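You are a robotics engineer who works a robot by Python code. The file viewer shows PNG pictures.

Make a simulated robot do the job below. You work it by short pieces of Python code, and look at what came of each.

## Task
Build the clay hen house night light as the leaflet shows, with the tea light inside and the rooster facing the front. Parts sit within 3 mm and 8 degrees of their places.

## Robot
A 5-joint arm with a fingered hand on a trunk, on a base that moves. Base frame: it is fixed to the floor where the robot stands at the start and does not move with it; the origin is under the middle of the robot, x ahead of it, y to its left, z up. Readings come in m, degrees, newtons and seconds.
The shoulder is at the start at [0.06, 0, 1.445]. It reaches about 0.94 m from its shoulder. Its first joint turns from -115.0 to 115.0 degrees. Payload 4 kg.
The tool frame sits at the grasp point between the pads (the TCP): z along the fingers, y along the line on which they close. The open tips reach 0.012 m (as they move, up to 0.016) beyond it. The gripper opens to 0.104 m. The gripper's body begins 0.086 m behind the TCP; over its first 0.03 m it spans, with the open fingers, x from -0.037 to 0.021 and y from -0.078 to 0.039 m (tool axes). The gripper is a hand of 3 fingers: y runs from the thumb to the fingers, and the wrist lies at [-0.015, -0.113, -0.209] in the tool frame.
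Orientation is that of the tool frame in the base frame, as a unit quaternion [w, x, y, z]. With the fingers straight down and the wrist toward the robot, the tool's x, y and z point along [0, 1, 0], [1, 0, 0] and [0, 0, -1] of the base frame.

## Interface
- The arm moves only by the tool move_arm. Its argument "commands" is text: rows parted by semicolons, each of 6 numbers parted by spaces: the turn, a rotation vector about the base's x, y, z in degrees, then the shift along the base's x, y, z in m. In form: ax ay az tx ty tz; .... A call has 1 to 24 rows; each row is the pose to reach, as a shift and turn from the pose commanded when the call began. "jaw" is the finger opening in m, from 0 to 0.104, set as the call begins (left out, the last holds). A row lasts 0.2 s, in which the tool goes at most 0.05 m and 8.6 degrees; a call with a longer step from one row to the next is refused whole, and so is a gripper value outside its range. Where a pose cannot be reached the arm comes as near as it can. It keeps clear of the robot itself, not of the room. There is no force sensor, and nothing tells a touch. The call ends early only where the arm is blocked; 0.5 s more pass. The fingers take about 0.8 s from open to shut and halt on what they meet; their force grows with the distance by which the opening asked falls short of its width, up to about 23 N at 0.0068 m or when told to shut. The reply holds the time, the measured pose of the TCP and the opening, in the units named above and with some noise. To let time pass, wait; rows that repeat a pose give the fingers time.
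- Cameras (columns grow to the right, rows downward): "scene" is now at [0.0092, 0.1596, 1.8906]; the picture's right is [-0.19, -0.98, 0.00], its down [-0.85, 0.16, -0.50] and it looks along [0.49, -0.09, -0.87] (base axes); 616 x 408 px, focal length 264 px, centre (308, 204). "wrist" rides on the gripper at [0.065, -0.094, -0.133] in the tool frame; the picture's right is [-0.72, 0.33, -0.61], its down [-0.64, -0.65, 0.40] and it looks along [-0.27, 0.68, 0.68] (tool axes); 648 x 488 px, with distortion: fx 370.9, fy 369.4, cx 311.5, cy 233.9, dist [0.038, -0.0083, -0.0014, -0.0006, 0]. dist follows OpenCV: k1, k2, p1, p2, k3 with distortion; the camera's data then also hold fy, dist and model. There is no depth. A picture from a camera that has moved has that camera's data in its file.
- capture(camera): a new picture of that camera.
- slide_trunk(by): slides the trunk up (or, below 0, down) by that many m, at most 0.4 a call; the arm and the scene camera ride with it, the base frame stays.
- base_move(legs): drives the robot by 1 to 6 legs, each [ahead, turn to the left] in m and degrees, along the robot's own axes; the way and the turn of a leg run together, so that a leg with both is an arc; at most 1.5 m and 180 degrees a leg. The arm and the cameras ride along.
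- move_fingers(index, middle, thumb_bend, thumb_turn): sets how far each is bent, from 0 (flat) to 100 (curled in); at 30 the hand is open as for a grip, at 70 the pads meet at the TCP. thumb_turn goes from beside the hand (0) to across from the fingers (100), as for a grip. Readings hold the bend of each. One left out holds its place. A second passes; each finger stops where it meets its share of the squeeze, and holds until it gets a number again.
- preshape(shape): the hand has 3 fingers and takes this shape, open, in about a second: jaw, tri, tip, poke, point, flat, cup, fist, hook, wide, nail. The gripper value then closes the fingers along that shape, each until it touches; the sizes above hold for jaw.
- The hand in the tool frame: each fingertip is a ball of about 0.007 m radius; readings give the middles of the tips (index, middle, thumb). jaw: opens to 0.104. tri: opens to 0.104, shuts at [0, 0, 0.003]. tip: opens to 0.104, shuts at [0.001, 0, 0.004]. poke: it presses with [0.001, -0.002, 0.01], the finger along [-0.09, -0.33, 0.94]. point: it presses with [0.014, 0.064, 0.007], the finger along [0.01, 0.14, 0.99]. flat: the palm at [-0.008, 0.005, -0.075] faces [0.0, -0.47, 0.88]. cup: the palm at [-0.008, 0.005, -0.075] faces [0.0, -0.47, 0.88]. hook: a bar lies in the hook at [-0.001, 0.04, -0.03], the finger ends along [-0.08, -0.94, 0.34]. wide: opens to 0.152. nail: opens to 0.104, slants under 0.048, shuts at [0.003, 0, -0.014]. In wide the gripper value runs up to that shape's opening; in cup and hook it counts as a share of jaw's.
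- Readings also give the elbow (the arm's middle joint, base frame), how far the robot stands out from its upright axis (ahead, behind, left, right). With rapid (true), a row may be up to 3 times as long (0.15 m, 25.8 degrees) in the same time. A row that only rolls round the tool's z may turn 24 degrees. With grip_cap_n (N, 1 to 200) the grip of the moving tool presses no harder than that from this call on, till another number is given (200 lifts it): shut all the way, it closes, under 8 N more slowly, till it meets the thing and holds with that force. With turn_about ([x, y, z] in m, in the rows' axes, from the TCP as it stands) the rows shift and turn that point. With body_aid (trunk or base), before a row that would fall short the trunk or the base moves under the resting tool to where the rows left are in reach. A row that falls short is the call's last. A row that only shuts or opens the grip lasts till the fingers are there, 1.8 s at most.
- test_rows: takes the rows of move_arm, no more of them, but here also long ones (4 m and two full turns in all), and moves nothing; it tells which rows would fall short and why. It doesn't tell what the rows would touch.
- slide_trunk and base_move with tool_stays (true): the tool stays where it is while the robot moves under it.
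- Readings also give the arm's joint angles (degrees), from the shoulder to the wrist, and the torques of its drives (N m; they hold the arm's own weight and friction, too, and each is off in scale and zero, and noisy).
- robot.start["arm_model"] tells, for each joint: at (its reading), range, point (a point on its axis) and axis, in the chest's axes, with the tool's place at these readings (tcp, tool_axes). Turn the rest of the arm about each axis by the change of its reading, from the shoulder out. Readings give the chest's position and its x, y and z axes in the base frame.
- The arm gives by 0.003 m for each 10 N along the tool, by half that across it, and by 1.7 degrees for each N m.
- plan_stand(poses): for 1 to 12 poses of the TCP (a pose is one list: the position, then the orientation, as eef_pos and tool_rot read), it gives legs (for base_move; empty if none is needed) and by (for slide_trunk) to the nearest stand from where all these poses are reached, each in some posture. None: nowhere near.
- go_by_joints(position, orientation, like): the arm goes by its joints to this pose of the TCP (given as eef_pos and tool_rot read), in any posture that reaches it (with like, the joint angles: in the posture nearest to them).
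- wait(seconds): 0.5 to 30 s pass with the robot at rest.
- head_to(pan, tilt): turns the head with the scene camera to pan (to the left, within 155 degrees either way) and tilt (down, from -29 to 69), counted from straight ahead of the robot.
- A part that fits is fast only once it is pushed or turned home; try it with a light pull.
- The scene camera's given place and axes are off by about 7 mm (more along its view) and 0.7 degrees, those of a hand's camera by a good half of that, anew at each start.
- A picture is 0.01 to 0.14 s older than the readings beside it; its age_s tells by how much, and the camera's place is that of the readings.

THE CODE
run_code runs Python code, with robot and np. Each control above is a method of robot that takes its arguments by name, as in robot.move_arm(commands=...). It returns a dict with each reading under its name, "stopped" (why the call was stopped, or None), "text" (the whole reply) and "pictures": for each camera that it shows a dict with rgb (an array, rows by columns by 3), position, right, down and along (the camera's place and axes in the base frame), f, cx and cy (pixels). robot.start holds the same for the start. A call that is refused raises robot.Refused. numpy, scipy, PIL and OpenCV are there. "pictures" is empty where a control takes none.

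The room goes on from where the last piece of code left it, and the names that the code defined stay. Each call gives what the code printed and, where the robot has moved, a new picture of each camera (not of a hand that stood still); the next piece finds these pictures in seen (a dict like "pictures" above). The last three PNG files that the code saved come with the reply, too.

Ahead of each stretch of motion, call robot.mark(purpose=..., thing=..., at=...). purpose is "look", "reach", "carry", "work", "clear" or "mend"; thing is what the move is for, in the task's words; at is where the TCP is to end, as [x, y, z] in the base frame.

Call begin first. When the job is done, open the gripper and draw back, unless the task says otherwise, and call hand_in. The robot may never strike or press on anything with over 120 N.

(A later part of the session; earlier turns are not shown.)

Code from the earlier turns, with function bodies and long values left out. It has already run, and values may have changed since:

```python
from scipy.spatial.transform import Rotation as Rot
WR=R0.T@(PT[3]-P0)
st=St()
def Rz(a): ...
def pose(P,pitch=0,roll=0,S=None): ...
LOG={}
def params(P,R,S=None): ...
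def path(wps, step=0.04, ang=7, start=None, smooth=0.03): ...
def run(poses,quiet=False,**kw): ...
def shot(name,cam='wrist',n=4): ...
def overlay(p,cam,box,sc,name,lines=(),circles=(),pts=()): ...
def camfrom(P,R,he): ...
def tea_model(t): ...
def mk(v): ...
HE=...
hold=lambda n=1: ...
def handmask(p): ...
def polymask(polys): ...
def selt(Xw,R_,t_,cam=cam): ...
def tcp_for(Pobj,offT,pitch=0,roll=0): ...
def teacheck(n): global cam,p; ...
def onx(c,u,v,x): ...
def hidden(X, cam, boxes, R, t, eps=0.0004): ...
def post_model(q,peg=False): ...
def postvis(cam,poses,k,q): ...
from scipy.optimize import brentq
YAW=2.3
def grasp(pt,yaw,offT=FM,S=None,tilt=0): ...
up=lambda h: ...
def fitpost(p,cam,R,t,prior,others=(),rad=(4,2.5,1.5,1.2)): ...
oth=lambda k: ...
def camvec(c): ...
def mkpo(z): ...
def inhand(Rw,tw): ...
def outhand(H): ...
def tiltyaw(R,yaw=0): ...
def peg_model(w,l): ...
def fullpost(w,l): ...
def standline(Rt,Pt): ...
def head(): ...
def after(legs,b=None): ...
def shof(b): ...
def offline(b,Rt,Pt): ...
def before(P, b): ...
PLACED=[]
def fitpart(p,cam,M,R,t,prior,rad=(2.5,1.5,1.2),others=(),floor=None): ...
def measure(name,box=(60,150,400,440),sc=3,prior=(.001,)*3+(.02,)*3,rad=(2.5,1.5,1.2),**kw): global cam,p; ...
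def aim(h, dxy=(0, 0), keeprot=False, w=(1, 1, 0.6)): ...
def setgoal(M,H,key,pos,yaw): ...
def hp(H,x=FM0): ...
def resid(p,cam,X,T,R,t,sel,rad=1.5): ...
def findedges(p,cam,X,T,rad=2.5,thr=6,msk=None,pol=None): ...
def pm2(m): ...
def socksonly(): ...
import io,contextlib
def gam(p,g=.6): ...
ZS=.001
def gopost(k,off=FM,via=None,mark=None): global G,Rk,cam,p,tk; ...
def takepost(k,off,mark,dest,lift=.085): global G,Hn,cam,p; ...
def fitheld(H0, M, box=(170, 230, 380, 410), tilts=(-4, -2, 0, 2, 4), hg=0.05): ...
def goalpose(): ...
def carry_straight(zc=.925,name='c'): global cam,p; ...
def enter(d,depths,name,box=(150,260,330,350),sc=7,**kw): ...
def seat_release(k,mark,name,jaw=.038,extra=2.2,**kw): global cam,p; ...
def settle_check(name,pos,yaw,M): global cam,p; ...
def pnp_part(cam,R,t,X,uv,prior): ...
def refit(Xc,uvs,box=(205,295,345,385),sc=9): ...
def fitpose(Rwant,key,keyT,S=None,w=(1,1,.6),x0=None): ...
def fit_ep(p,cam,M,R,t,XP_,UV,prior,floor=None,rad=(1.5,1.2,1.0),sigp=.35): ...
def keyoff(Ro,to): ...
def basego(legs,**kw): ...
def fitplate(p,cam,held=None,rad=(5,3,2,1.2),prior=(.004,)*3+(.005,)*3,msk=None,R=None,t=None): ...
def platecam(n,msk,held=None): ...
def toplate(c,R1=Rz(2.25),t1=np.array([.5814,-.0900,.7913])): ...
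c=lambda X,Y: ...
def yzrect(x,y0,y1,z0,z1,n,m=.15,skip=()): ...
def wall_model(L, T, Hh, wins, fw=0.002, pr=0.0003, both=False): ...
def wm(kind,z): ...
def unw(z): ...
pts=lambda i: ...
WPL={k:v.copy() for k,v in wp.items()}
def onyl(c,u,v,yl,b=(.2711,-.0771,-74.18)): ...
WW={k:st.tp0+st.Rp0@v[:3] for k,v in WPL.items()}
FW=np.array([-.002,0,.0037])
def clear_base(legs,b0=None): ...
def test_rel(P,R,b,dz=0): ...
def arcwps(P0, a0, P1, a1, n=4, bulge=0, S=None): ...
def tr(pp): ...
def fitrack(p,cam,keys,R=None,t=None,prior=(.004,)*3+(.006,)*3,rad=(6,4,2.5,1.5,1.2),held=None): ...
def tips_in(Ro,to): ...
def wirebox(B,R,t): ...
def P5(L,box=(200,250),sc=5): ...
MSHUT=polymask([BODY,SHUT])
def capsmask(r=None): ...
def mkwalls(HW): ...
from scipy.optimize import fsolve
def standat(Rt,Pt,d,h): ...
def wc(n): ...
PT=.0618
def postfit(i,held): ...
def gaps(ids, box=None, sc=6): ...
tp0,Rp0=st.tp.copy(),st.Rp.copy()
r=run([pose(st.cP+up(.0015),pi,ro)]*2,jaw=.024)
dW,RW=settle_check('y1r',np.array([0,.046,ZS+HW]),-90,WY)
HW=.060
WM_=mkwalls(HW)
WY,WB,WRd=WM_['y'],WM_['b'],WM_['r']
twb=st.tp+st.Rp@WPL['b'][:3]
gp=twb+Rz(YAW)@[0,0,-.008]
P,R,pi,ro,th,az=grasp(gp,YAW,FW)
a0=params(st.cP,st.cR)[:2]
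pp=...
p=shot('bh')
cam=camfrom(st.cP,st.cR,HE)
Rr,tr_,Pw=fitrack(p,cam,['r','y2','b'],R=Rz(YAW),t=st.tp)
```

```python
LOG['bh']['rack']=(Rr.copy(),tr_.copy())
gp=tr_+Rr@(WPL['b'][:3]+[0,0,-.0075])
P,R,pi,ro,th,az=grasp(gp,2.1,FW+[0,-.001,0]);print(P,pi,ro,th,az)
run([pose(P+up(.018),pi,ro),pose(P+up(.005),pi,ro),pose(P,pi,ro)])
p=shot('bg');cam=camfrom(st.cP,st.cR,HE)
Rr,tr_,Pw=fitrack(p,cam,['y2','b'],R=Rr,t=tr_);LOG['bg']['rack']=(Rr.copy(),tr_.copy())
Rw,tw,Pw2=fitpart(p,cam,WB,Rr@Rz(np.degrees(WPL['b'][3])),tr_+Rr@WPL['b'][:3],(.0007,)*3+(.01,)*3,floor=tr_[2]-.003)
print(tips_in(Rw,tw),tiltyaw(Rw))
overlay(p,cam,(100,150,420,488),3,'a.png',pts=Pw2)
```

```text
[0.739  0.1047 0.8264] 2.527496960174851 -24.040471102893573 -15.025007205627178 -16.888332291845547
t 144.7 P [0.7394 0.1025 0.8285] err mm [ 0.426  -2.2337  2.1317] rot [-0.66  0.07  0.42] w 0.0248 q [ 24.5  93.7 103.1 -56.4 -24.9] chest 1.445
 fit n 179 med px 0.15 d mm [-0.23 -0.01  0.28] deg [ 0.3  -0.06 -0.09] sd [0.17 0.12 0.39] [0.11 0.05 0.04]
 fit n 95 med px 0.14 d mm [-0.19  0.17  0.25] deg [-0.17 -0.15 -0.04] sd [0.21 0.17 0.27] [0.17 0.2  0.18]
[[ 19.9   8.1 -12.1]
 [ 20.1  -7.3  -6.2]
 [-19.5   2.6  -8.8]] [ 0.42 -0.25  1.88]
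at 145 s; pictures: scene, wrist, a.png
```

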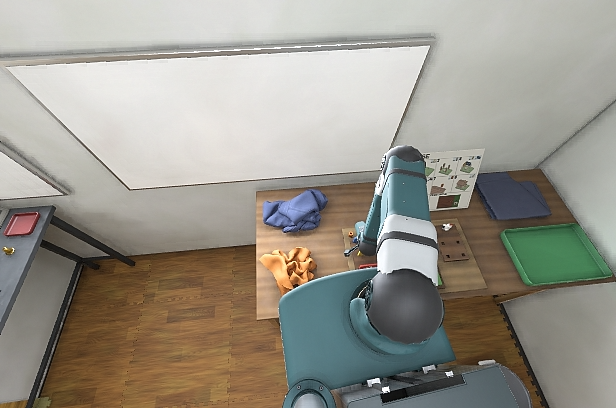

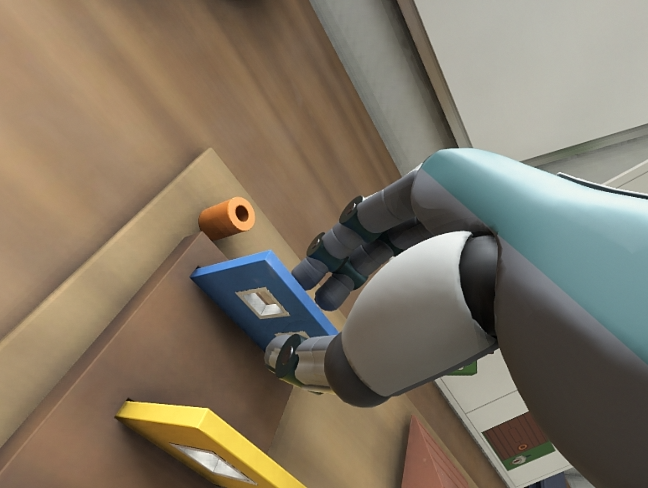

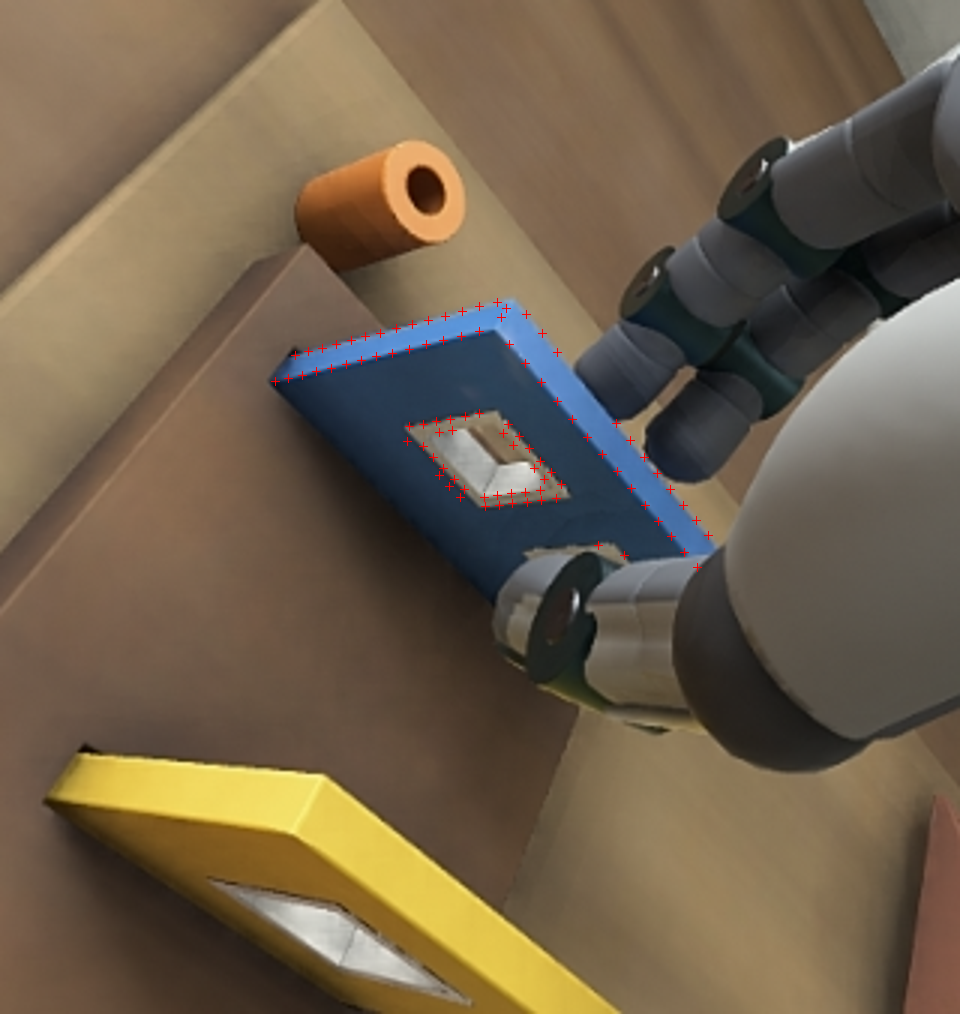

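```python
r=run([pose(st.cP+[.0005,0,.0014],pi,ro)]*3,jaw=0);print(r['fingertips'],r['joint torques'])
st.mask=MSHUT
p=shot('bc');cam=camfrom(st.cP,st.cR,HE)
Rr,tr_,Pw=fitrack(p,cam,['y2','b'],R=Rr,t=tr_)
Rw,tw,Pw2=fitpart(p,cam,WB,Rr@Rz(np.degrees(WPL['b'][3])),tr_+Rr@WPL['b'][:3],(.001,.001,.0003)+(.02,)*3,floor=tr_[2]-.003)
print(tips_in(Rw,tw),tiltyaw(Rw));H0=inhand(Rw,tw)
if r['width']<.004:
    robot.mark(purpose='carry',thing='blue back wall',at=list(st.tp0+st.Rp0@[.036,0,.057]))
    P0=st.cP.copy()
    r=run([pose(P0+up(h),pi,ro) for h in(.005,.014,.03,.06,.085,.095)]);print(r['fingertips'],r['joint torques'])
    p=shot('bl');cam=camfrom(st.cP,st.cR,HE)
    Ro,to,P2=fitpart(p,cam,WB,*outhand(H0),(.001,.001,.0004)+(.03,)*3,rad=(4,2.5,1.5,1.2));print(tips_in(Ro,to).ravel(),tiltyaw(Ro))
    overlay(p,cam,(150,220,380,420),5,'a.png',pts=P2)
```

```text
t 145.8 P [0.7386 0.1023 0.8316] err mm [-0.874  -2.4337  3.8317] rot [-0.66  0.07  0.41] w 0.0006 q [ 24.4  93.4 103.5 -56.5 -24.9] chest 1.445
[[0.0058, 0.0085, 0.0042], [-0.0109, 0.0095, 0.0035], [0.0003, -0.0105, 0.0045]] [-0.16, -16.55, -0.15, 1.46, 0.06, -0.59, 0.11]
 fit n 176 med px 0.23 d mm [ 0.07 -0.54 -1.52] deg [ 0.16  0.23 -0.15] sd [0.16 0.12 0.48] [0.14 0.06 0.04]
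 fit n 90 med px 0.16 d mm [-0.64  0.15  0.38] deg [-0.31 -1.08 -0.46] sd [0.18 0.16 0.25] [0.18 0.22 0.12]
[[ 9.7  8.9 -9. ]
 [11.  -7.  -3.9]
 [-9.2  3.3 -7.5]] [ 0.43 -0.96  1.33]
t 147.5 P [0.7389 0.1024 0.9272] err mm [-0.574  -2.3337  4.4317] rot [-0.5   0.08  0.43] w 0.0027 q [ 24.4  77.4 120.1 -57.1 -24.9] chest 1.445
[[0.0072, 0.0081, 0.0042], [-0.0109, 0.0095, 0.0035], [0.0004, -0.0078, 0.0039]] [-0.04, -16.37, 0.08, 0.97, 0.03, -0.62, 0.11]
 fit n 117 med px 0.11 d mm [0.6  0.69 1.05] deg [0.42 5.26 0.97] sd [0.16 0.14 0.23] [0.1  0.09 0.09]
[ 9.7  9.3 -9.6 10.6 -7.9 -3.9 -6.4  2.9 -8.7] [0.93 4.31 2.26]
at 147 s; pictures: scene, wrist, a.png
```

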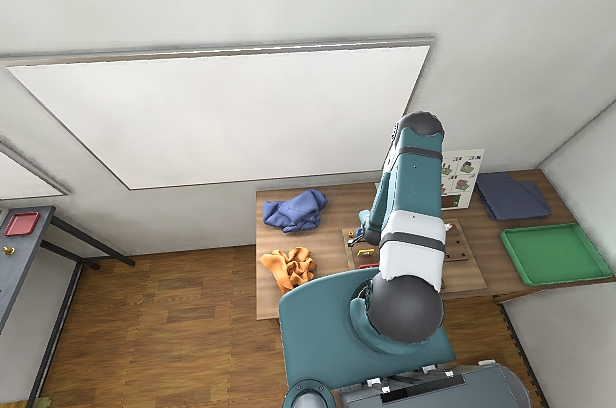

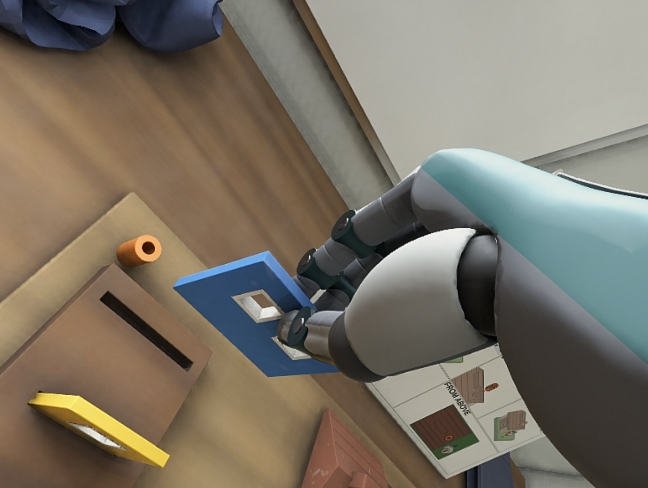

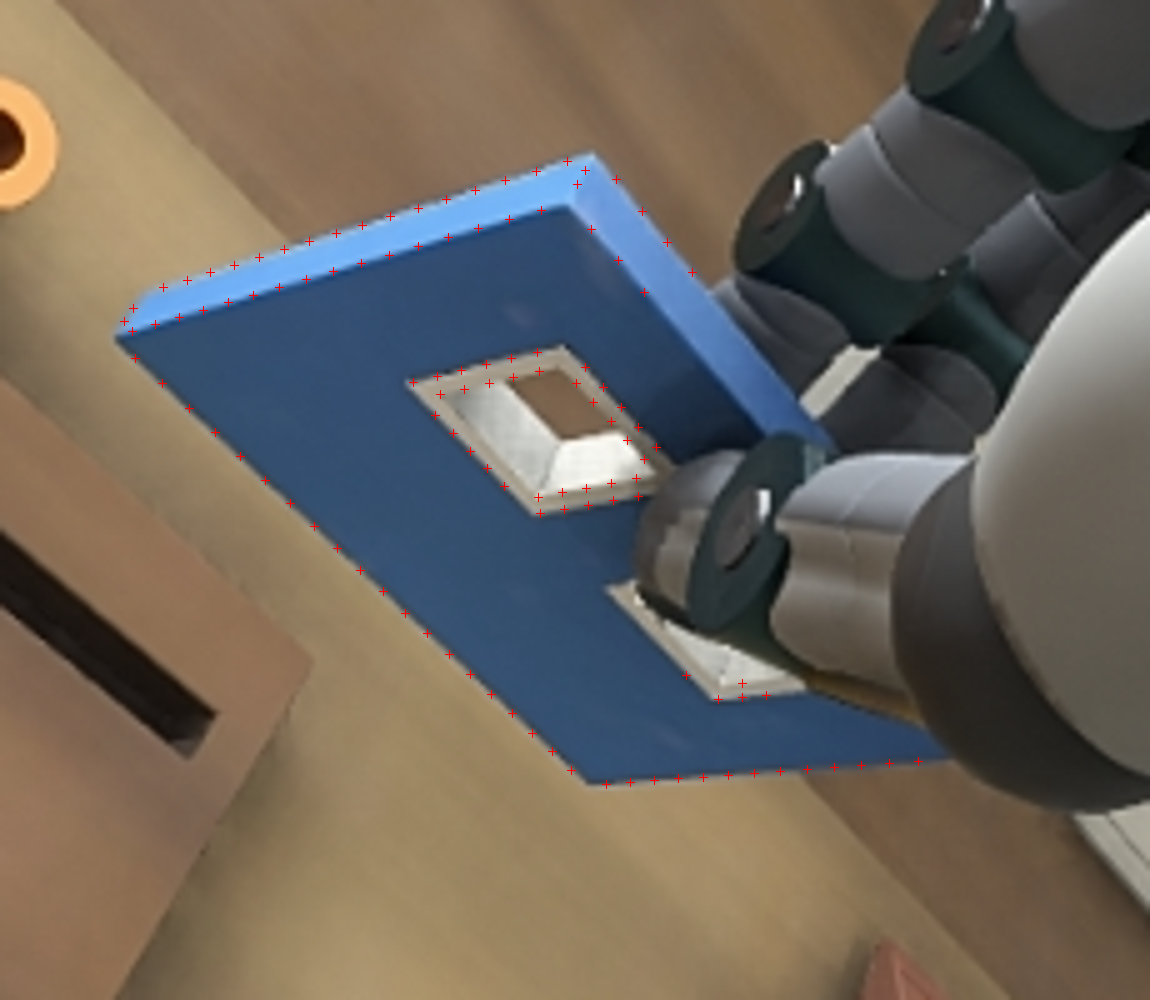

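```python
st.Rp,st.tp=st.Rp0.copy(),st.tp0.copy()
setgoal(WB,inhand(Ro,to),[0,0,-HW],[.036,0,ZS+HW],0)
Rt,Pt=goalpose();print(standline(Rt,Pt),Pt)
def twopoint(bT,t1,last=.04):
    t2=bT[2]-head()-t1
    a1,a2=fsolve(lambda x:after([[x[0],t1],[x[1],t2],[last,0]])[:2]-bT[:2],[-.2,.1]);return [[a1,t1],[a2,t2],[last,0]]
for d_,h_ in((.27,-75),(.3,-75),(.33,-70)):
    bB=standat(Rt,Pt,d_,h_);S=shof(bB)
    Pr,Rr_,pir,ror,thr,azr=grasp(WW['r']+up(-.008),YAW,FW,S=S)
    Pc=Pr+st.tp0+st.Rp0@[-.036,0,.061]-WW['r'];a=brentq(lambda a:offline(after([[a,0]],bB),Rr_,Pc),-.5,.6);bC=after([[a,0]],bB)
    Py,Ry_,_,_,thy,azy=grasp(WW['y2']+up(-.008),YAW,FW,S=shof(bC))
    print('B',bB,S,'red az',round(azr,1),'C',round(a,3),bC,'dC',np.hypot(*(Pc+Rr_@WR-shof(bC))[:2]).round(3),'y2 az',round(azy,1),round(thy,1))
    for t1 in(0,-15,-30,-45):
        L=twopoint(bB,t1);print('  ',np.round(L,3).tolist(),clear_base(L))
```

```text
(array([ 0.4884, -0.048 ,  1.044 ]), np.float64(-16.422614249294373), np.float64(43.91217444874942)) [ 0.6185 -0.0864  0.8478]
B [  0.2139   0.0863 -75.    ] [0.2294 0.0284 1.445 ] red az 7.1 C 0.178 [  0.2599  -0.0855 -75.    ] dC 0.159 y2 az 27.0 20.3
   [[-0.197, 0.0], [0.119, -82.239], [0.04, 0.0]] [0.349 0.538 0.124]
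   [[-0.204, -15.0], [0.138, -67.239], [0.04, 0.0]] [0.349 0.538 0.124]
   [[-0.208, -30.0], [0.156, -52.239], [0.04, 0.0]] [0.349 0.538 0.124]
   [[-0.21, -45.0], [0.17, -37.239], [0.04, 0.0]] [0.349 0.538 0.124]
B [  0.1851   0.0948 -75.    ] [0.2006 0.0368 1.445 ] red az 5.6 C 0.181 [  0.2319  -0.0799 -75.    ] dC 0.186 y2 az 25.0 18.4
   [[-0.21, 0.0], [0.099, -82.239], [0.04, 0.0]] [0.349 0.542 0.152]
   [[-0.223, -15.0], [0.125, -67.239], [0.04, 0.0]] [0.349 0.542 0.152]
   [[-0.233, -30.0], [0.149, -52.239], [0.04, 0.0]] [0.349 0.542 0.152]
   [[-0.24, -45.0], [0.169, -37.239], [0.04, 0.0]] [0.349 0.542 0.152]
B [  0.1513   0.1017 -70.    ] [0.1719 0.0453 1.445 ] red az 4.3 C 0.187 [  0.2154  -0.0744 -70.    ] dC 0.197 y2 az 23.8 17.3
   [[-0.24, 0.0], [0.085, -77.239], [0.04, 0.0]] [0.349 0.545 0.194]
   [[-0.261, -15.0], [0.121, -62.239], [0.04, 0.0]] [0.349 0.545 0.194]
   [[-0.28, -30.0], [0.154, -47.239], [0.04, 0.0]] [0.349 0.545 0.194]
   [[-0.296, -45.0], [0.184, -32.239], [0.04, 0.0]] [0.349 0.545 0.194]
at 147 s; pictures: none, as the robot has not moved
```

```python
bB=standat(Rt,Pt,.305,-74);L=twopoint(bB,-12,.045);print(L,clear_base(L))
basego(L[:2])
def swing_to(name,zc=.925,bulge=.0,prior=(.001,)*3+(.03,)*3):
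    global p,cam,Rt,Pt
    p=shot(name+'0');cam=camfrom(st.cP,st.cR,HE)
    Ro,to,P2=fitpart(p,cam,st.M,*outhand(st.H),prior,rad=(4,2.5,1.5,1.2));st.H=inhand(Ro,to);print(tips_in(Ro,to).ravel())
    Rt,Pt=goalpose();a=brentq(lambda a:offline(after([[a,0]]),Rt,Pt),-.5,.5);b=after([[a,0]]);print('leg',a,b)
    pi,ro,e,az=params(Pt,Rt,shof(b));a0=params(st.cP,st.cR)[:2];Pn=before(np.r_[Pt[:2],zc],b)
    pp=path(arcwps(st.cP,a0,Pn,(pi,ro),n=16,bulge=bulge),step=.049,ang=8.3);t_=tr(pp);print(len(pp),t_)
    if 'every row' not in t_: return
    r=run(pp)
    p=shot(name);cam=camfrom(st.cP,st.cR,HE)
    Ro,to,P2=fitpart(p,cam,st.M,*outhand(st.H),prior);st.H=inhand(Ro,to);print(tips_in(Ro,to).ravel())
    Rp,tp,P1=fitplate(p,cam,(st.M[2],Ro,to),R=st.Rp0,t=st.tp0-(st.P-st.cP));print(tp,tiltyaw(Rp))
    overlay(p,cam,(0,100,460,488),3,'a.png',pts=np.vstack([P1,P2]));return Rp,tp
o=swing_to('bn')
```

```text
[[np.float64(-0.22287361806402545), -12], [np.float64(0.11132032978955544), np.float64(-69.23872650378024)], [0.045, 0]] [0.349 0.542 0.16 ]
stopped None False chest [0.1627 0.1418 1.4446] -74.14 sh [0.1791 0.0841 1.4446]
t 152.3 P [ 0.12   -0.3007  0.927 ] err mm [-2.8558 -0.4564  4.2317] rot [0.02 0.57 0.39] w 0.0023 q [ 24.5  77.5 120.1 -57.2 -24.9] chest 1.4446
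 fit n 126 med px 0.18 d mm [-0.56 -0.05 -0.13] deg [-0.21 -0.29 -2.47] sd [0.13 0.21 0.26] [0.1 0.1 0.1]
[ 8.9  8.5 -8.6  9.8 -6.2 -4.1 -6.5  3.2 -8.5]
leg 0.06254261016240609 [  0.1798   0.0816 -74.1388]
14 every row is in reach
t 155.5 P [ 0.5986 -0.0279  0.93  ] err mm [-2.5927 -2.191   5.    ] rot [-0.57 -0.03  0.14] w 0.0024 q [-59.3  77.8 115.  -56.6 -24.9] chest 1.4456
 fit n 122 med px 0.10 d mm [-1.16  0.41  0.9 ] deg [-1.43 -1.67  0.37] sd [0.19 0.15 0.23] [0.09 0.09 0.1 ]
[ 8.7  8.5 -9.6 10.5 -6.7 -4.7 -5.6  3.  -9.2]
 fit n 339 med px 0.29 d mm [-0.09  0.15  0.22] deg [ 0.09  0.07 -0.  ] sd [0.06 0.09 0.12] [0.04 0.05 0.02]
  plate moved [-1.01  2.62  0.1 ] [ 0.9  -0.02 -0.17]
[ 0.5831 -0.0867  0.7861] [ 0.9  -0.04  2.08]
at 155 s; pictures: scene, wrist, a.png
```

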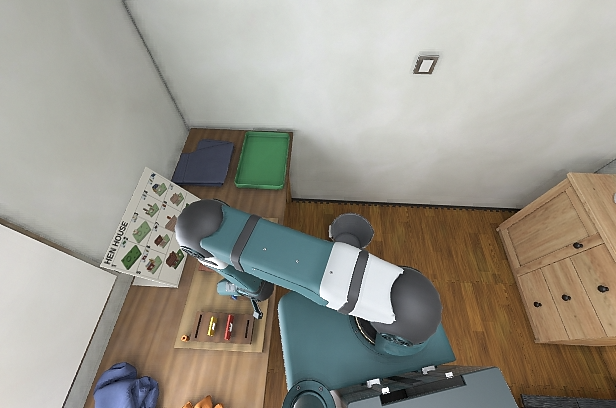

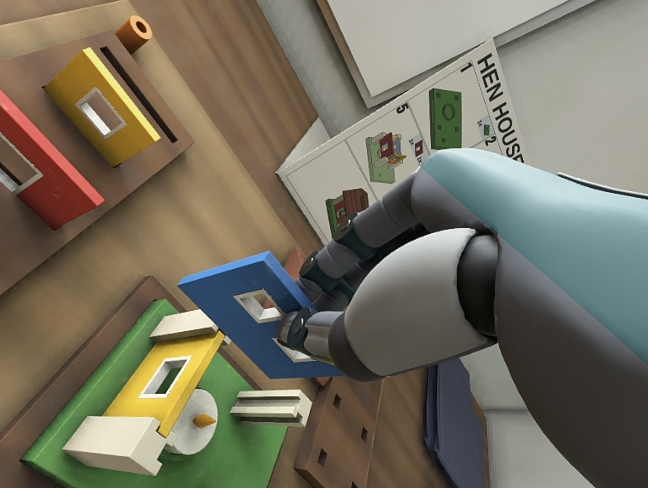

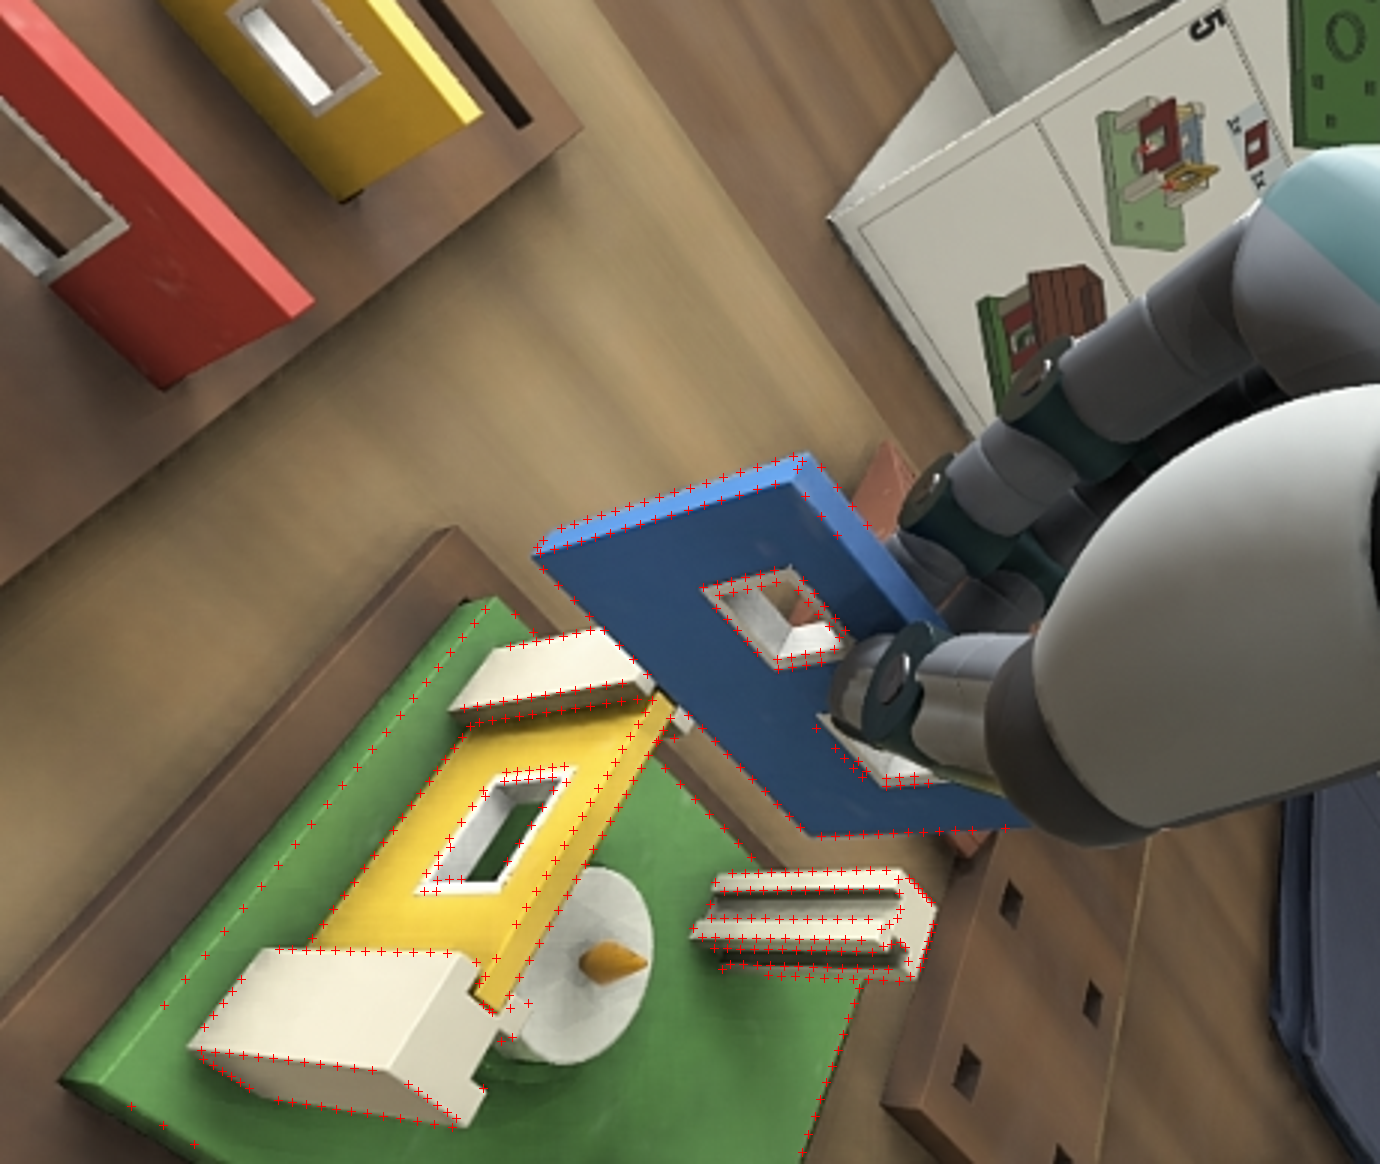

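```python
st.Rp,st.tp=o
Rt,Pt=goalpose();print(standline(Rt,Pt));a=brentq(lambda a:offline(after([[a,0]]),Rt,Pt),-.5,.5);print('leg',a,clear_base([[a,0]]))
Ro,to=outhand(st.H);print(tiltyaw(st.Rp.T@Ro))
basego([[a,0]]);print('off line',offline(after([]),Rt,Pt))
k=measure('ba',box=(60,220,400,488),sc=4)
P,pi,ro=aim(PT+.004)
```

```text
(array([ 0.4963, -0.0549,  1.0437]), np.float64(-12.99227527021655), np.float64(41.59197006061841))
leg 0.07225135752980644 [0.486 0.518 0.157]
[-2.4  -1.56  0.56]
stopped None False chest [0.1833 0.0712 1.4461] -74.17 sh [0.1997 0.0135 1.4461]
t 157.0 P [ 0.6179 -0.0989  0.9295] err mm [-3.2498 -2.9534  4.5   ] rot [-0.49  0.05  0.22] w 0.0023 q [-59.4  77.8 115.  -56.7 -24.7] chest 1.4461
off line -6.93536524410121e-05
 fit n 309 med px 0.32 d mm [-0.11  0.09  0.15] deg [ 0.01 -0.07  0.02] sd [0.07 0.05 0.11] [0.03 0.06 0.03]
  plate moved [-0.14 -0.04  0.34] [-0.26 -0.06  0.3 ]
 fit n 123 med px 0.10 d mm [ 0.08 -0.14 -0.06] deg [0.33 0.16 0.74] sd [0.2  0.15 0.24] [0.09 0.09 0.1 ]
ba key off mm [  1.44 -14.92  82.67] turn [-1.8  -1.36  0.9 ]
 aim [ 0.6205 -0.0829  0.9084] 4.92 -21.67 left [ 0.31 -0.07  0.64]
at 157 s; pictures: scene, wrist, a.png
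```

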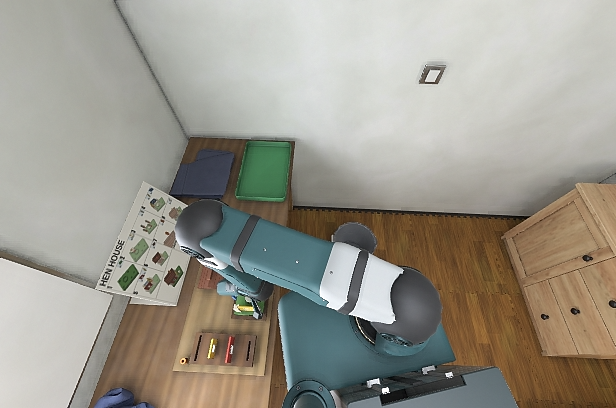

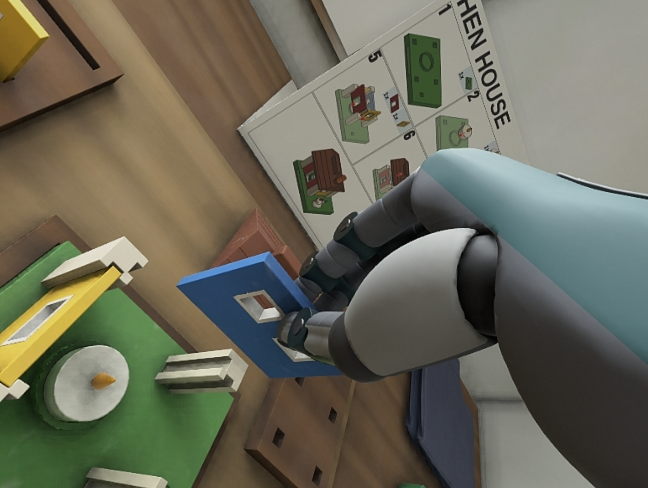

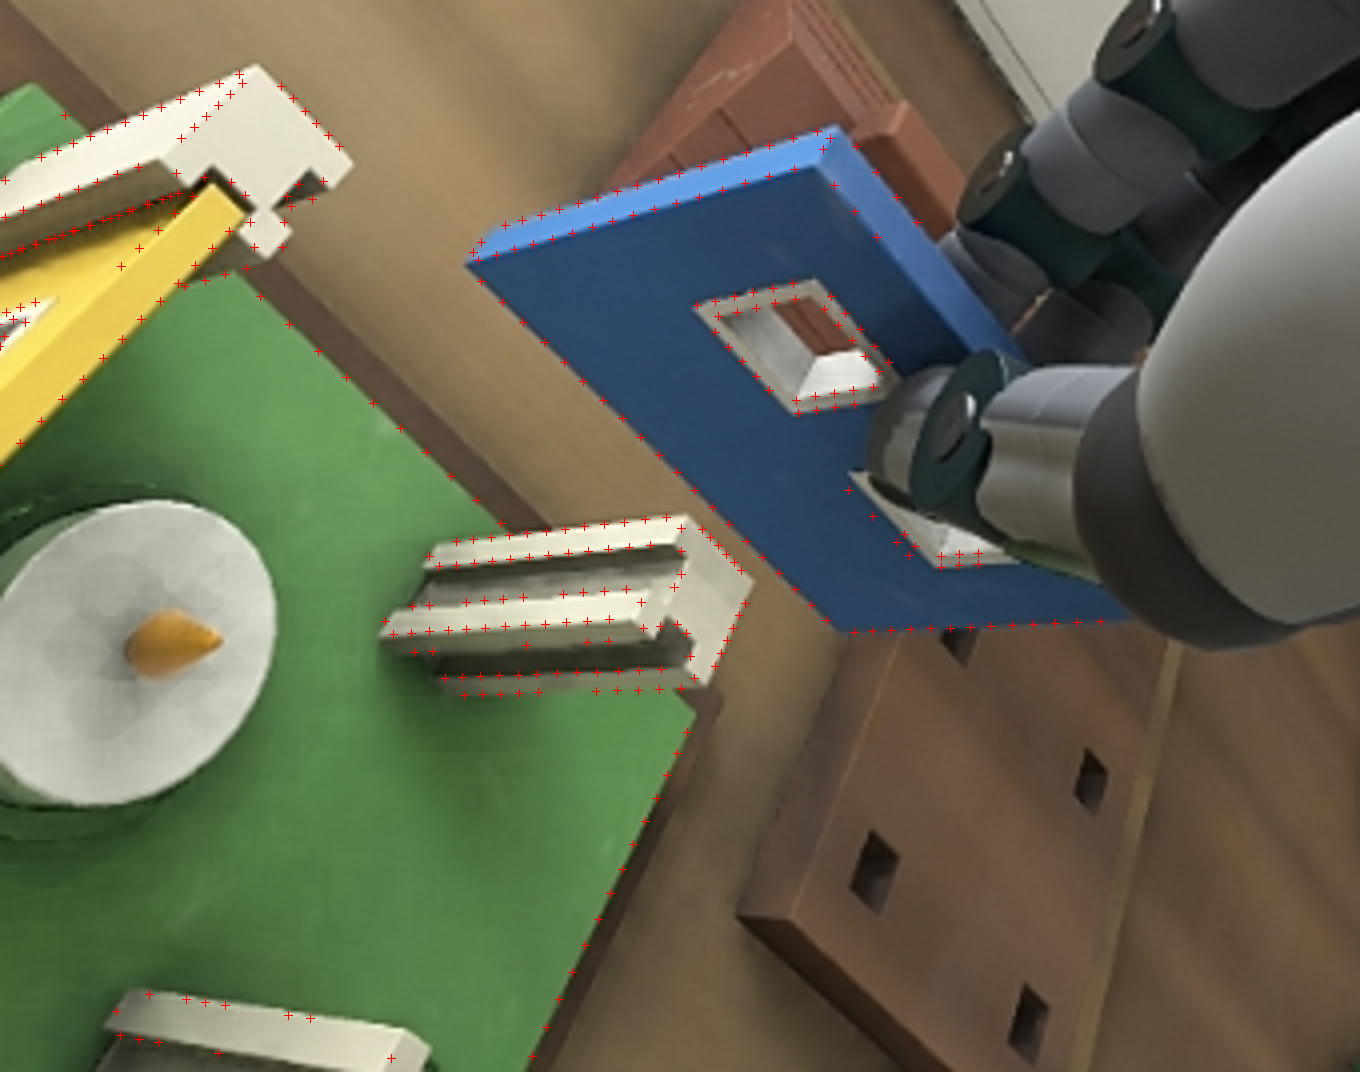

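```python
def refit(i,prior=(.0007,.0007,.0003,.01,.01,.02),held=True):
    q=PLACED[i];R0_,t0_=st.Rp@q[3],st.tp+st.Rp@q[4]
    oth=[(z[2],st.Rp@z[3],st.tp+st.Rp@z[4]) for j,z in enumerate(PLACED) if j!=i]+([(st.M[2],*outhand(st.H))] if held else [])
    R_,t_,P_=fitpart(p,cam,q[:3],R0_,t0_,prior,rad=(3,2,1.2,1.),others=oth)
    R2,t2=st.Rp.T@R_,st.Rp.T@(t_-st.tp);print(i,(t2*1000).round(2),tiltyaw(R2@q[3].T));return R2,t2
sv=(p,cam,st.Rp.copy(),st.tp.copy())
p=LOG['bn'];cam=camfrom(p['cP'],p['cR'],HE);st.Rp,st.tp=o
R4,t4=refit(4,(.001,.001,.001,.02,.02,.02),held=False)
for i in(1,2,3):refit(i,held=False)
p,cam,st.Rp,st.tp=sv
for i in(1,2):refit(i)
refit(4,(.001,.001,.001,.02,.02,.02))
```

```text
fit n 104 med px 0.20 d mm [-0.84 -0.01  0.37] deg [ 0.02 -0.98  0.6 ] sd [0.23 0.35 0.57] [0.12 0.31 0.23]
4 [-0.84 45.62 61.37] [-0.02 -0.97  0.62]
 fit n 105 med px 0.12 d mm [-0.06  0.14  0.02] deg [-0.32  0.02  1.44] sd [0.2  0.3  0.25] [0.26 0.17 0.35]
1 [ 35.48 -45.63   1.02] [-0.32  0.06  1.44]
 fit n 47 med px 0.08 d mm [-0.58  0.63 -0.15] deg [-0.49 -0.26  0.65] sd [0.22 0.15 0.28] [0.17 0.2  0.42]
2 [35.64 46.55  0.84] [-0.5  -0.23  0.65]
 fit n 72 med px 0.07 d mm [-0.13  0.43 -0.2 ] deg [-0.22  0.02 -0.1 ] sd [0.07 0.14 0.26] [0.12 0.07 0.19]
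3 [-36.41  46.53   0.79] [-0.22  0.02 -0.1 ]
 fit n 109 med px 0.13 d mm [-0.02 -0.14 -0.02] deg [-0.2   0.01  1.54] sd [0.19 0.22 0.26] [0.21 0.17 0.28]
1 [ 35.51 -45.91   0.98] [-0.2   0.04  1.54]
 fit n 72 med px 0.15 d mm [ 0.08  0.19 -0.2 ] deg [-0.03 -0.07  0.23] sd [0.29 0.08 0.27] [0.09 0.25 0.24]
2 [36.29 46.09  0.8 ] [-0.03 -0.06  0.23]
 fit n 107 med px 0.31 d mm [ 0.09 -0.19  0.16] deg [-0.02 -0.7   0.37] sd [0.16 0.12 0.51] [0.08 0.24 0.1 ]
4 [ 0.09 45.41 61.17] [-0.05 -0.69  0.38]
at 157 s; pictures: none, as the robot has not moved
```

```python
PLACED[1]=(*PLACED[1][:3],Rz(91.4),np.array([.0355,-.0458,ZS]))
PLACED[4]=(*WY,Rz(-89.6),np.array([-.0003,.0455,ZS+HW+.0002]))
P,pi,ro=aim(PT+.004,w=(1,.6,1))
run(path([(P+up(.008),pi,ro),(P,pi,ro)],step=.012,smooth=.005))
k=measure('bb',box=(130,220,330,410),sc=6)
d=gaps([2,1],(130,220,330,410))
```

```text
aim [ 0.6203 -0.083   0.9084] 5.1 -21.36 left [ 0.47 -0.3   0.35]
t 157.9 P [ 0.6174 -0.0874  0.9123] err mm [-2.8598 -4.3534  3.8673] rot [-0.5  -0.05  0.11] w 0.0036 q [-60.8  80.1 112.7 -55.  -22. ] chest 1.4452
 fit n 327 med px 0.23 d mm [-0.04  0.06  0.06] deg [ 0.02  0.01 -0.  ] sd [0.05 0.04 0.1 ] [0.03 0.05 0.02]
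  plate moved [0.16 0.17 0.36] [-0.14  0.15 -0.12]
 fit n 121 med px 0.11 d mm [0.04 0.01 0.43] deg [0.96 0.27 1.67] sd [0.2  0.15 0.26] [0.09 0.09 0.1 ]
bb key off mm [-0.6   0.79 65.98] turn [ 1.57 -0.22  2.14]
 post 2 n 66 top [35.9  46.15 62.72] yaw [ 0.08 -0.13  0.52] groove - wall end (across, along, up) [ 2.04  0.25 -5.38]
 post 1 n 97 top [ 35.5  -45.84  62.82] yaw [-0.01 -0.01  0.19] groove - wall end (across, along, up) [-1.61 -1.78 -3.02]
 shift wanted (plate mm) [ 0.25 -0.76 -0.02]
at 158 s; pictures: scene, wrist, a.png
```

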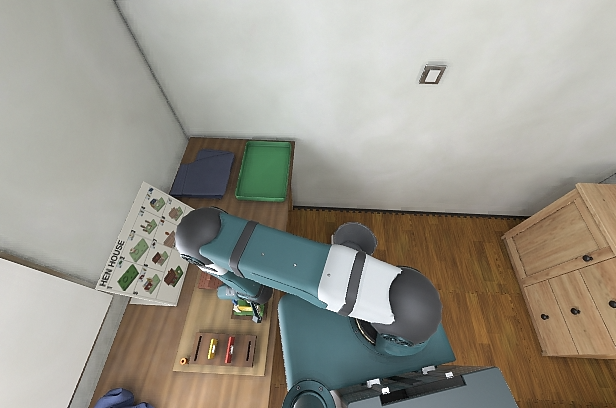

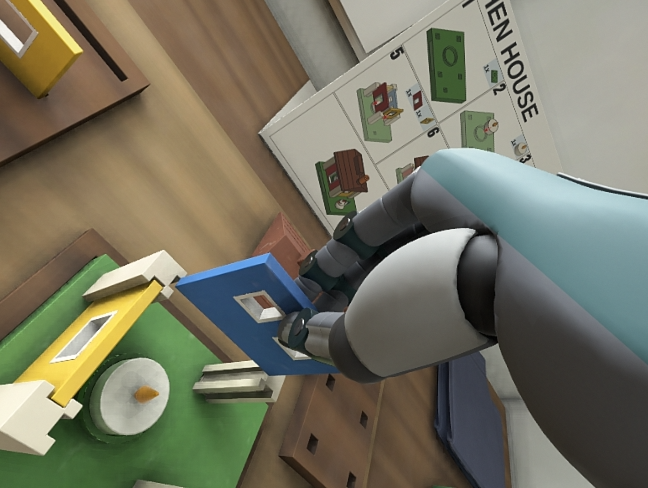

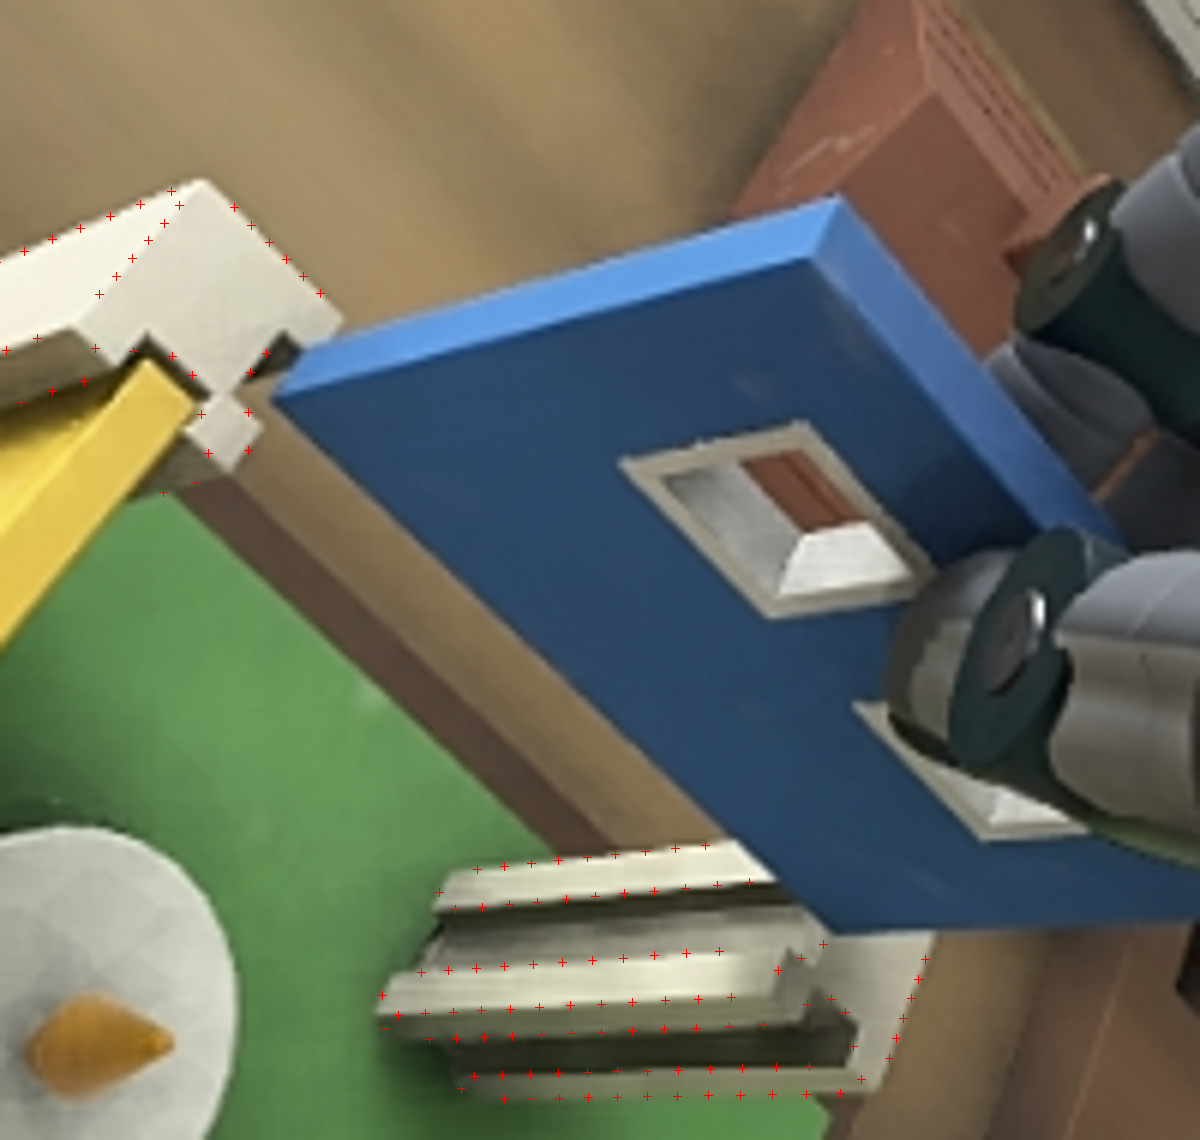

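```python
def hrel(H,H0): return np.degrees(Rot.from_matrix(st.cR@H[0]@H0[0].T@st.cR.T).as_rotvec()).round(2)
Hb=st.H
for n in('bl','bn0','bn','ba','bb'):
    q=LOG[n];c_=camfrom(np.zeros(3),np.eye(3),HE)
    with contextlib.redirect_stdout(io.StringIO()):R_,t_,P_=fitpart(q,c_,WB,*Hb,(.002,)*3+(.05,)*3,rad=(6,4,2.5,1.5,1.2))
    print(n,len(P_),hrel((R_,t_),Hb),(st.cR@(t_-Hb[1])*1000).round(2))
for i in range(5):
    r=robot.capture(camera='wrist');q=r['pictures']['wrist']
    with contextlib.redirect_stdout(io.StringIO()):R_,t_,P_=fitpart(q,c_,WB,*Hb,(.002,)*3+(.05,)*3,rad=(4,2.5,1.5,1.2))
    print(r.get('time_s'),len(P_),hrel((R_,t_),Hb),(st.cR@(t_-Hb[1])*1000).round(2),r.get('bend'),r.get('fingertips'))
```

```text
bl 121 [-0.38  1.42 -0.06] [ 0.61  0.67 -0.52]
bn0 123 [ 0.14  1.31 -2.77] [ 1.08 -0.31 -1.4 ]
bn 122 [-1.31 -0.43 -2.37] [-0.23  0.22 -0.21]
ba 123 [-0.96 -0.27 -1.67] [-0.04 -0.01 -0.42]
bb 121 [ 0.01 -0.    0.02] [-0.04  0.03  0.05]
None 120 [ 0.01 -0.01  0.02] [-0.06  0.03  0.06] None None
None 121 [ 0.01 -0.    0.01] [-0.03  0.02  0.04] None None
None 121 [0.01 0.   0.01] [-0.02  0.01  0.03] None None
None 120 [ 0.01 -0.    0.01] [-0.03  0.02  0.03] None None
None 121 [ 0.01 -0.    0.01] [-0.02  0.02  0.03] None None
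at 158 s; pictures: none, as the robot has not moved
```

```python
st.tR=Rz(-.2);st.tkey=np.array([.0357,.0001,ZS])
P,pi,ro=aim(PT+.004,w=(.45,1,1))
run([pose(P,pi,ro)]*1)
k=measure('bd',box=(130,220,330,410),sc=6)
d=gaps([2,1],(130,220,330,410));print(st.r['bend'],st.r['fingertips'])
```

```text
aim [ 0.6207 -0.0853  0.9083] 4.65 -19.11 left [ 3.14 -0.14  0.47]
t 158.5 P [ 0.618  -0.0883  0.9136] err mm [-2.7213 -3.0224  5.3272] rot [-0.55 -0.    0.04] w 0.0036 q [-60.4  79.7 112.7 -54.1 -19.9] chest 1.4452
 fit n 329 med px 0.19 d mm [-0.04  0.06  0.1 ] deg [ 0.02  0.03 -0.01] sd [0.05 0.04 0.11] [0.03 0.05 0.02]
  plate moved [ 0.13 -0.18 -0.89] [ 0.16 -0.03  0.01]
 fit n 120 med px 0.11 d mm [ 0.15 -0.11 -0.21] deg [ 0.01  0.06 -0.01] sd [0.2  0.15 0.27] [0.09 0.09 0.09]
bd key off mm [-0.01  0.27 66.46] turn [ 2.98 -0.16  0.45]
 post 2 n 68 top [35.84 46.2  62.71] yaw [ 0.06 -0.03  0.62] groove - wall end (across, along, up) [ 0.37  0.59 -6.89]
 post 1 n 94 top [ 35.44 -45.79  62.84] yaw [-0.03 -0.07  0.09] groove - wall end (across, along, up) [-0.56 -1.42 -2.47]
 shift wanted (plate mm) [-0.1  -0.41 -0.02]
[70.0, 70.0, 69.0, 100.0] [[0.0046, 0.0071, 0.0024], [-0.0111, 0.0081, 0.0029], [-0.0009, -0.0078, 0.0036]]
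at 158 s; pictures: scene, wrist, a.png
```

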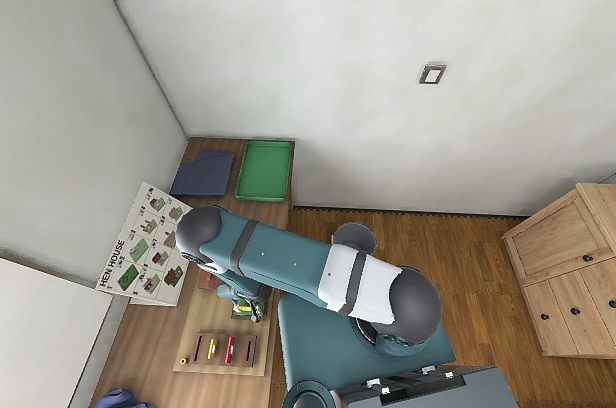

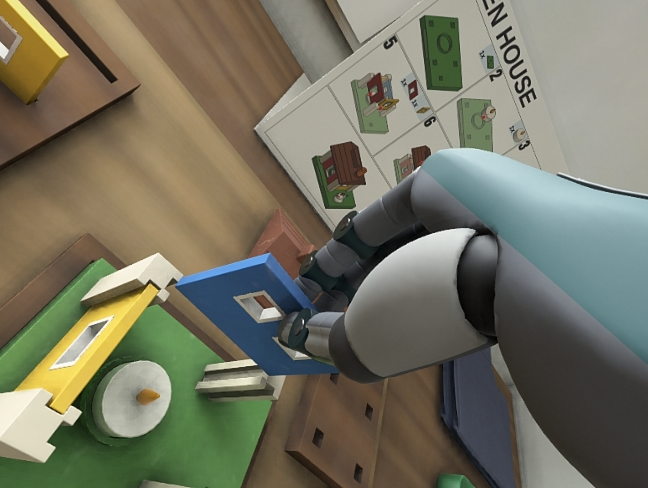

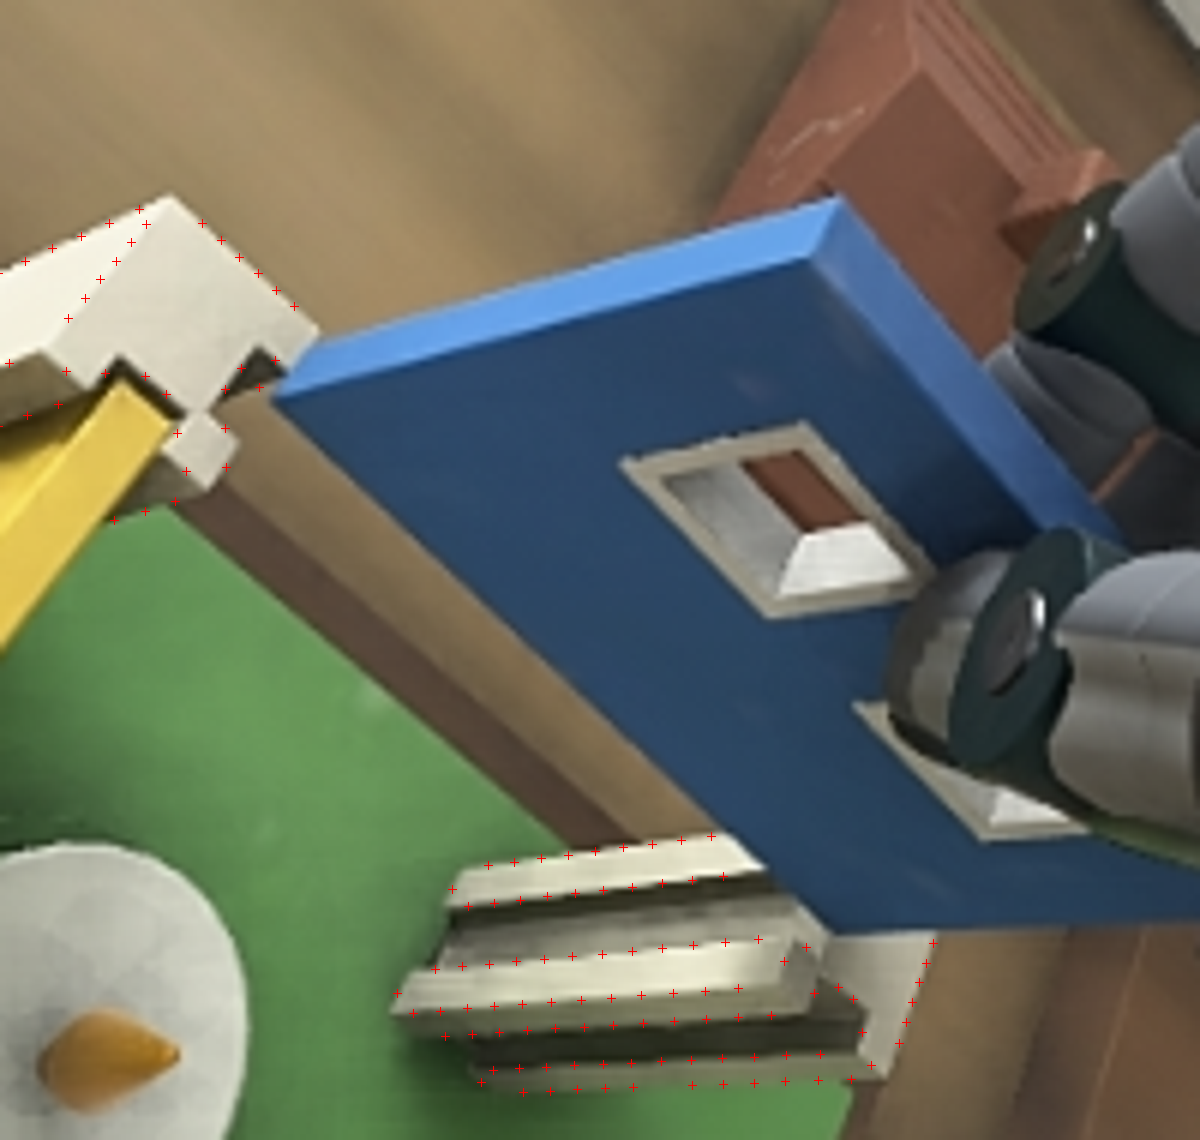

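```python
k=enter([-.4,-.15],[1.5,3.2,5],'be',box=(130,220,330,410),sc=6)
d=gaps([2,1],(130,220,330,410))
```

```text
t 159.3 P [ 0.6168 -0.0879  0.9078] err mm [-3.5275 -2.4567  4.5289] rot [-0.56 -0.    0.07] w 0.0036 q [-60.4  80.7 111.8 -54.2 -19.9] chest 1.4452
[-0.06, -17.42, -0.2, 0.39, 0.04, -0.83, 0.12] [[0.0046, 0.0071, 0.0024], [-0.0111, 0.0081, 0.0029], [-0.0009, -0.0078, 0.0036]]
 fit n 322 med px 0.19 d mm [-0.04  0.08  0.14] deg [ 0.04  0.02 -0.02] sd [0.05 0.04 0.1 ] [0.03 0.04 0.02]
  plate moved [-0.14 -0.14  0.83] [-0.01 -0.02  0.05]
 fit n 120 med px 0.10 d mm [ 0.   -0.01  0.01] deg [0.02 0.01 0.02] sd [0.2  0.15 0.27] [0.09 0.09 0.1 ]
be key off mm [-0.25  0.16 60.63] turn [ 3.03 -0.13  0.39]
 post 2 n 67 top [35.79 46.22 62.71] yaw [ 0.03 -0.08  0.58] groove - wall end (across, along, up) [ 0.53  1.03 -1.1 ]
 post 1 n 93 top [ 35.43 -45.75  62.83] yaw [-0.07 -0.07  0.  ] groove - wall end (across, along, up) [-0.26 -0.96  3.37]
 shift wanted (plate mm) [0.13 0.03 0.  ]
at 159 s; pictures: scene, wrist, a.png
```

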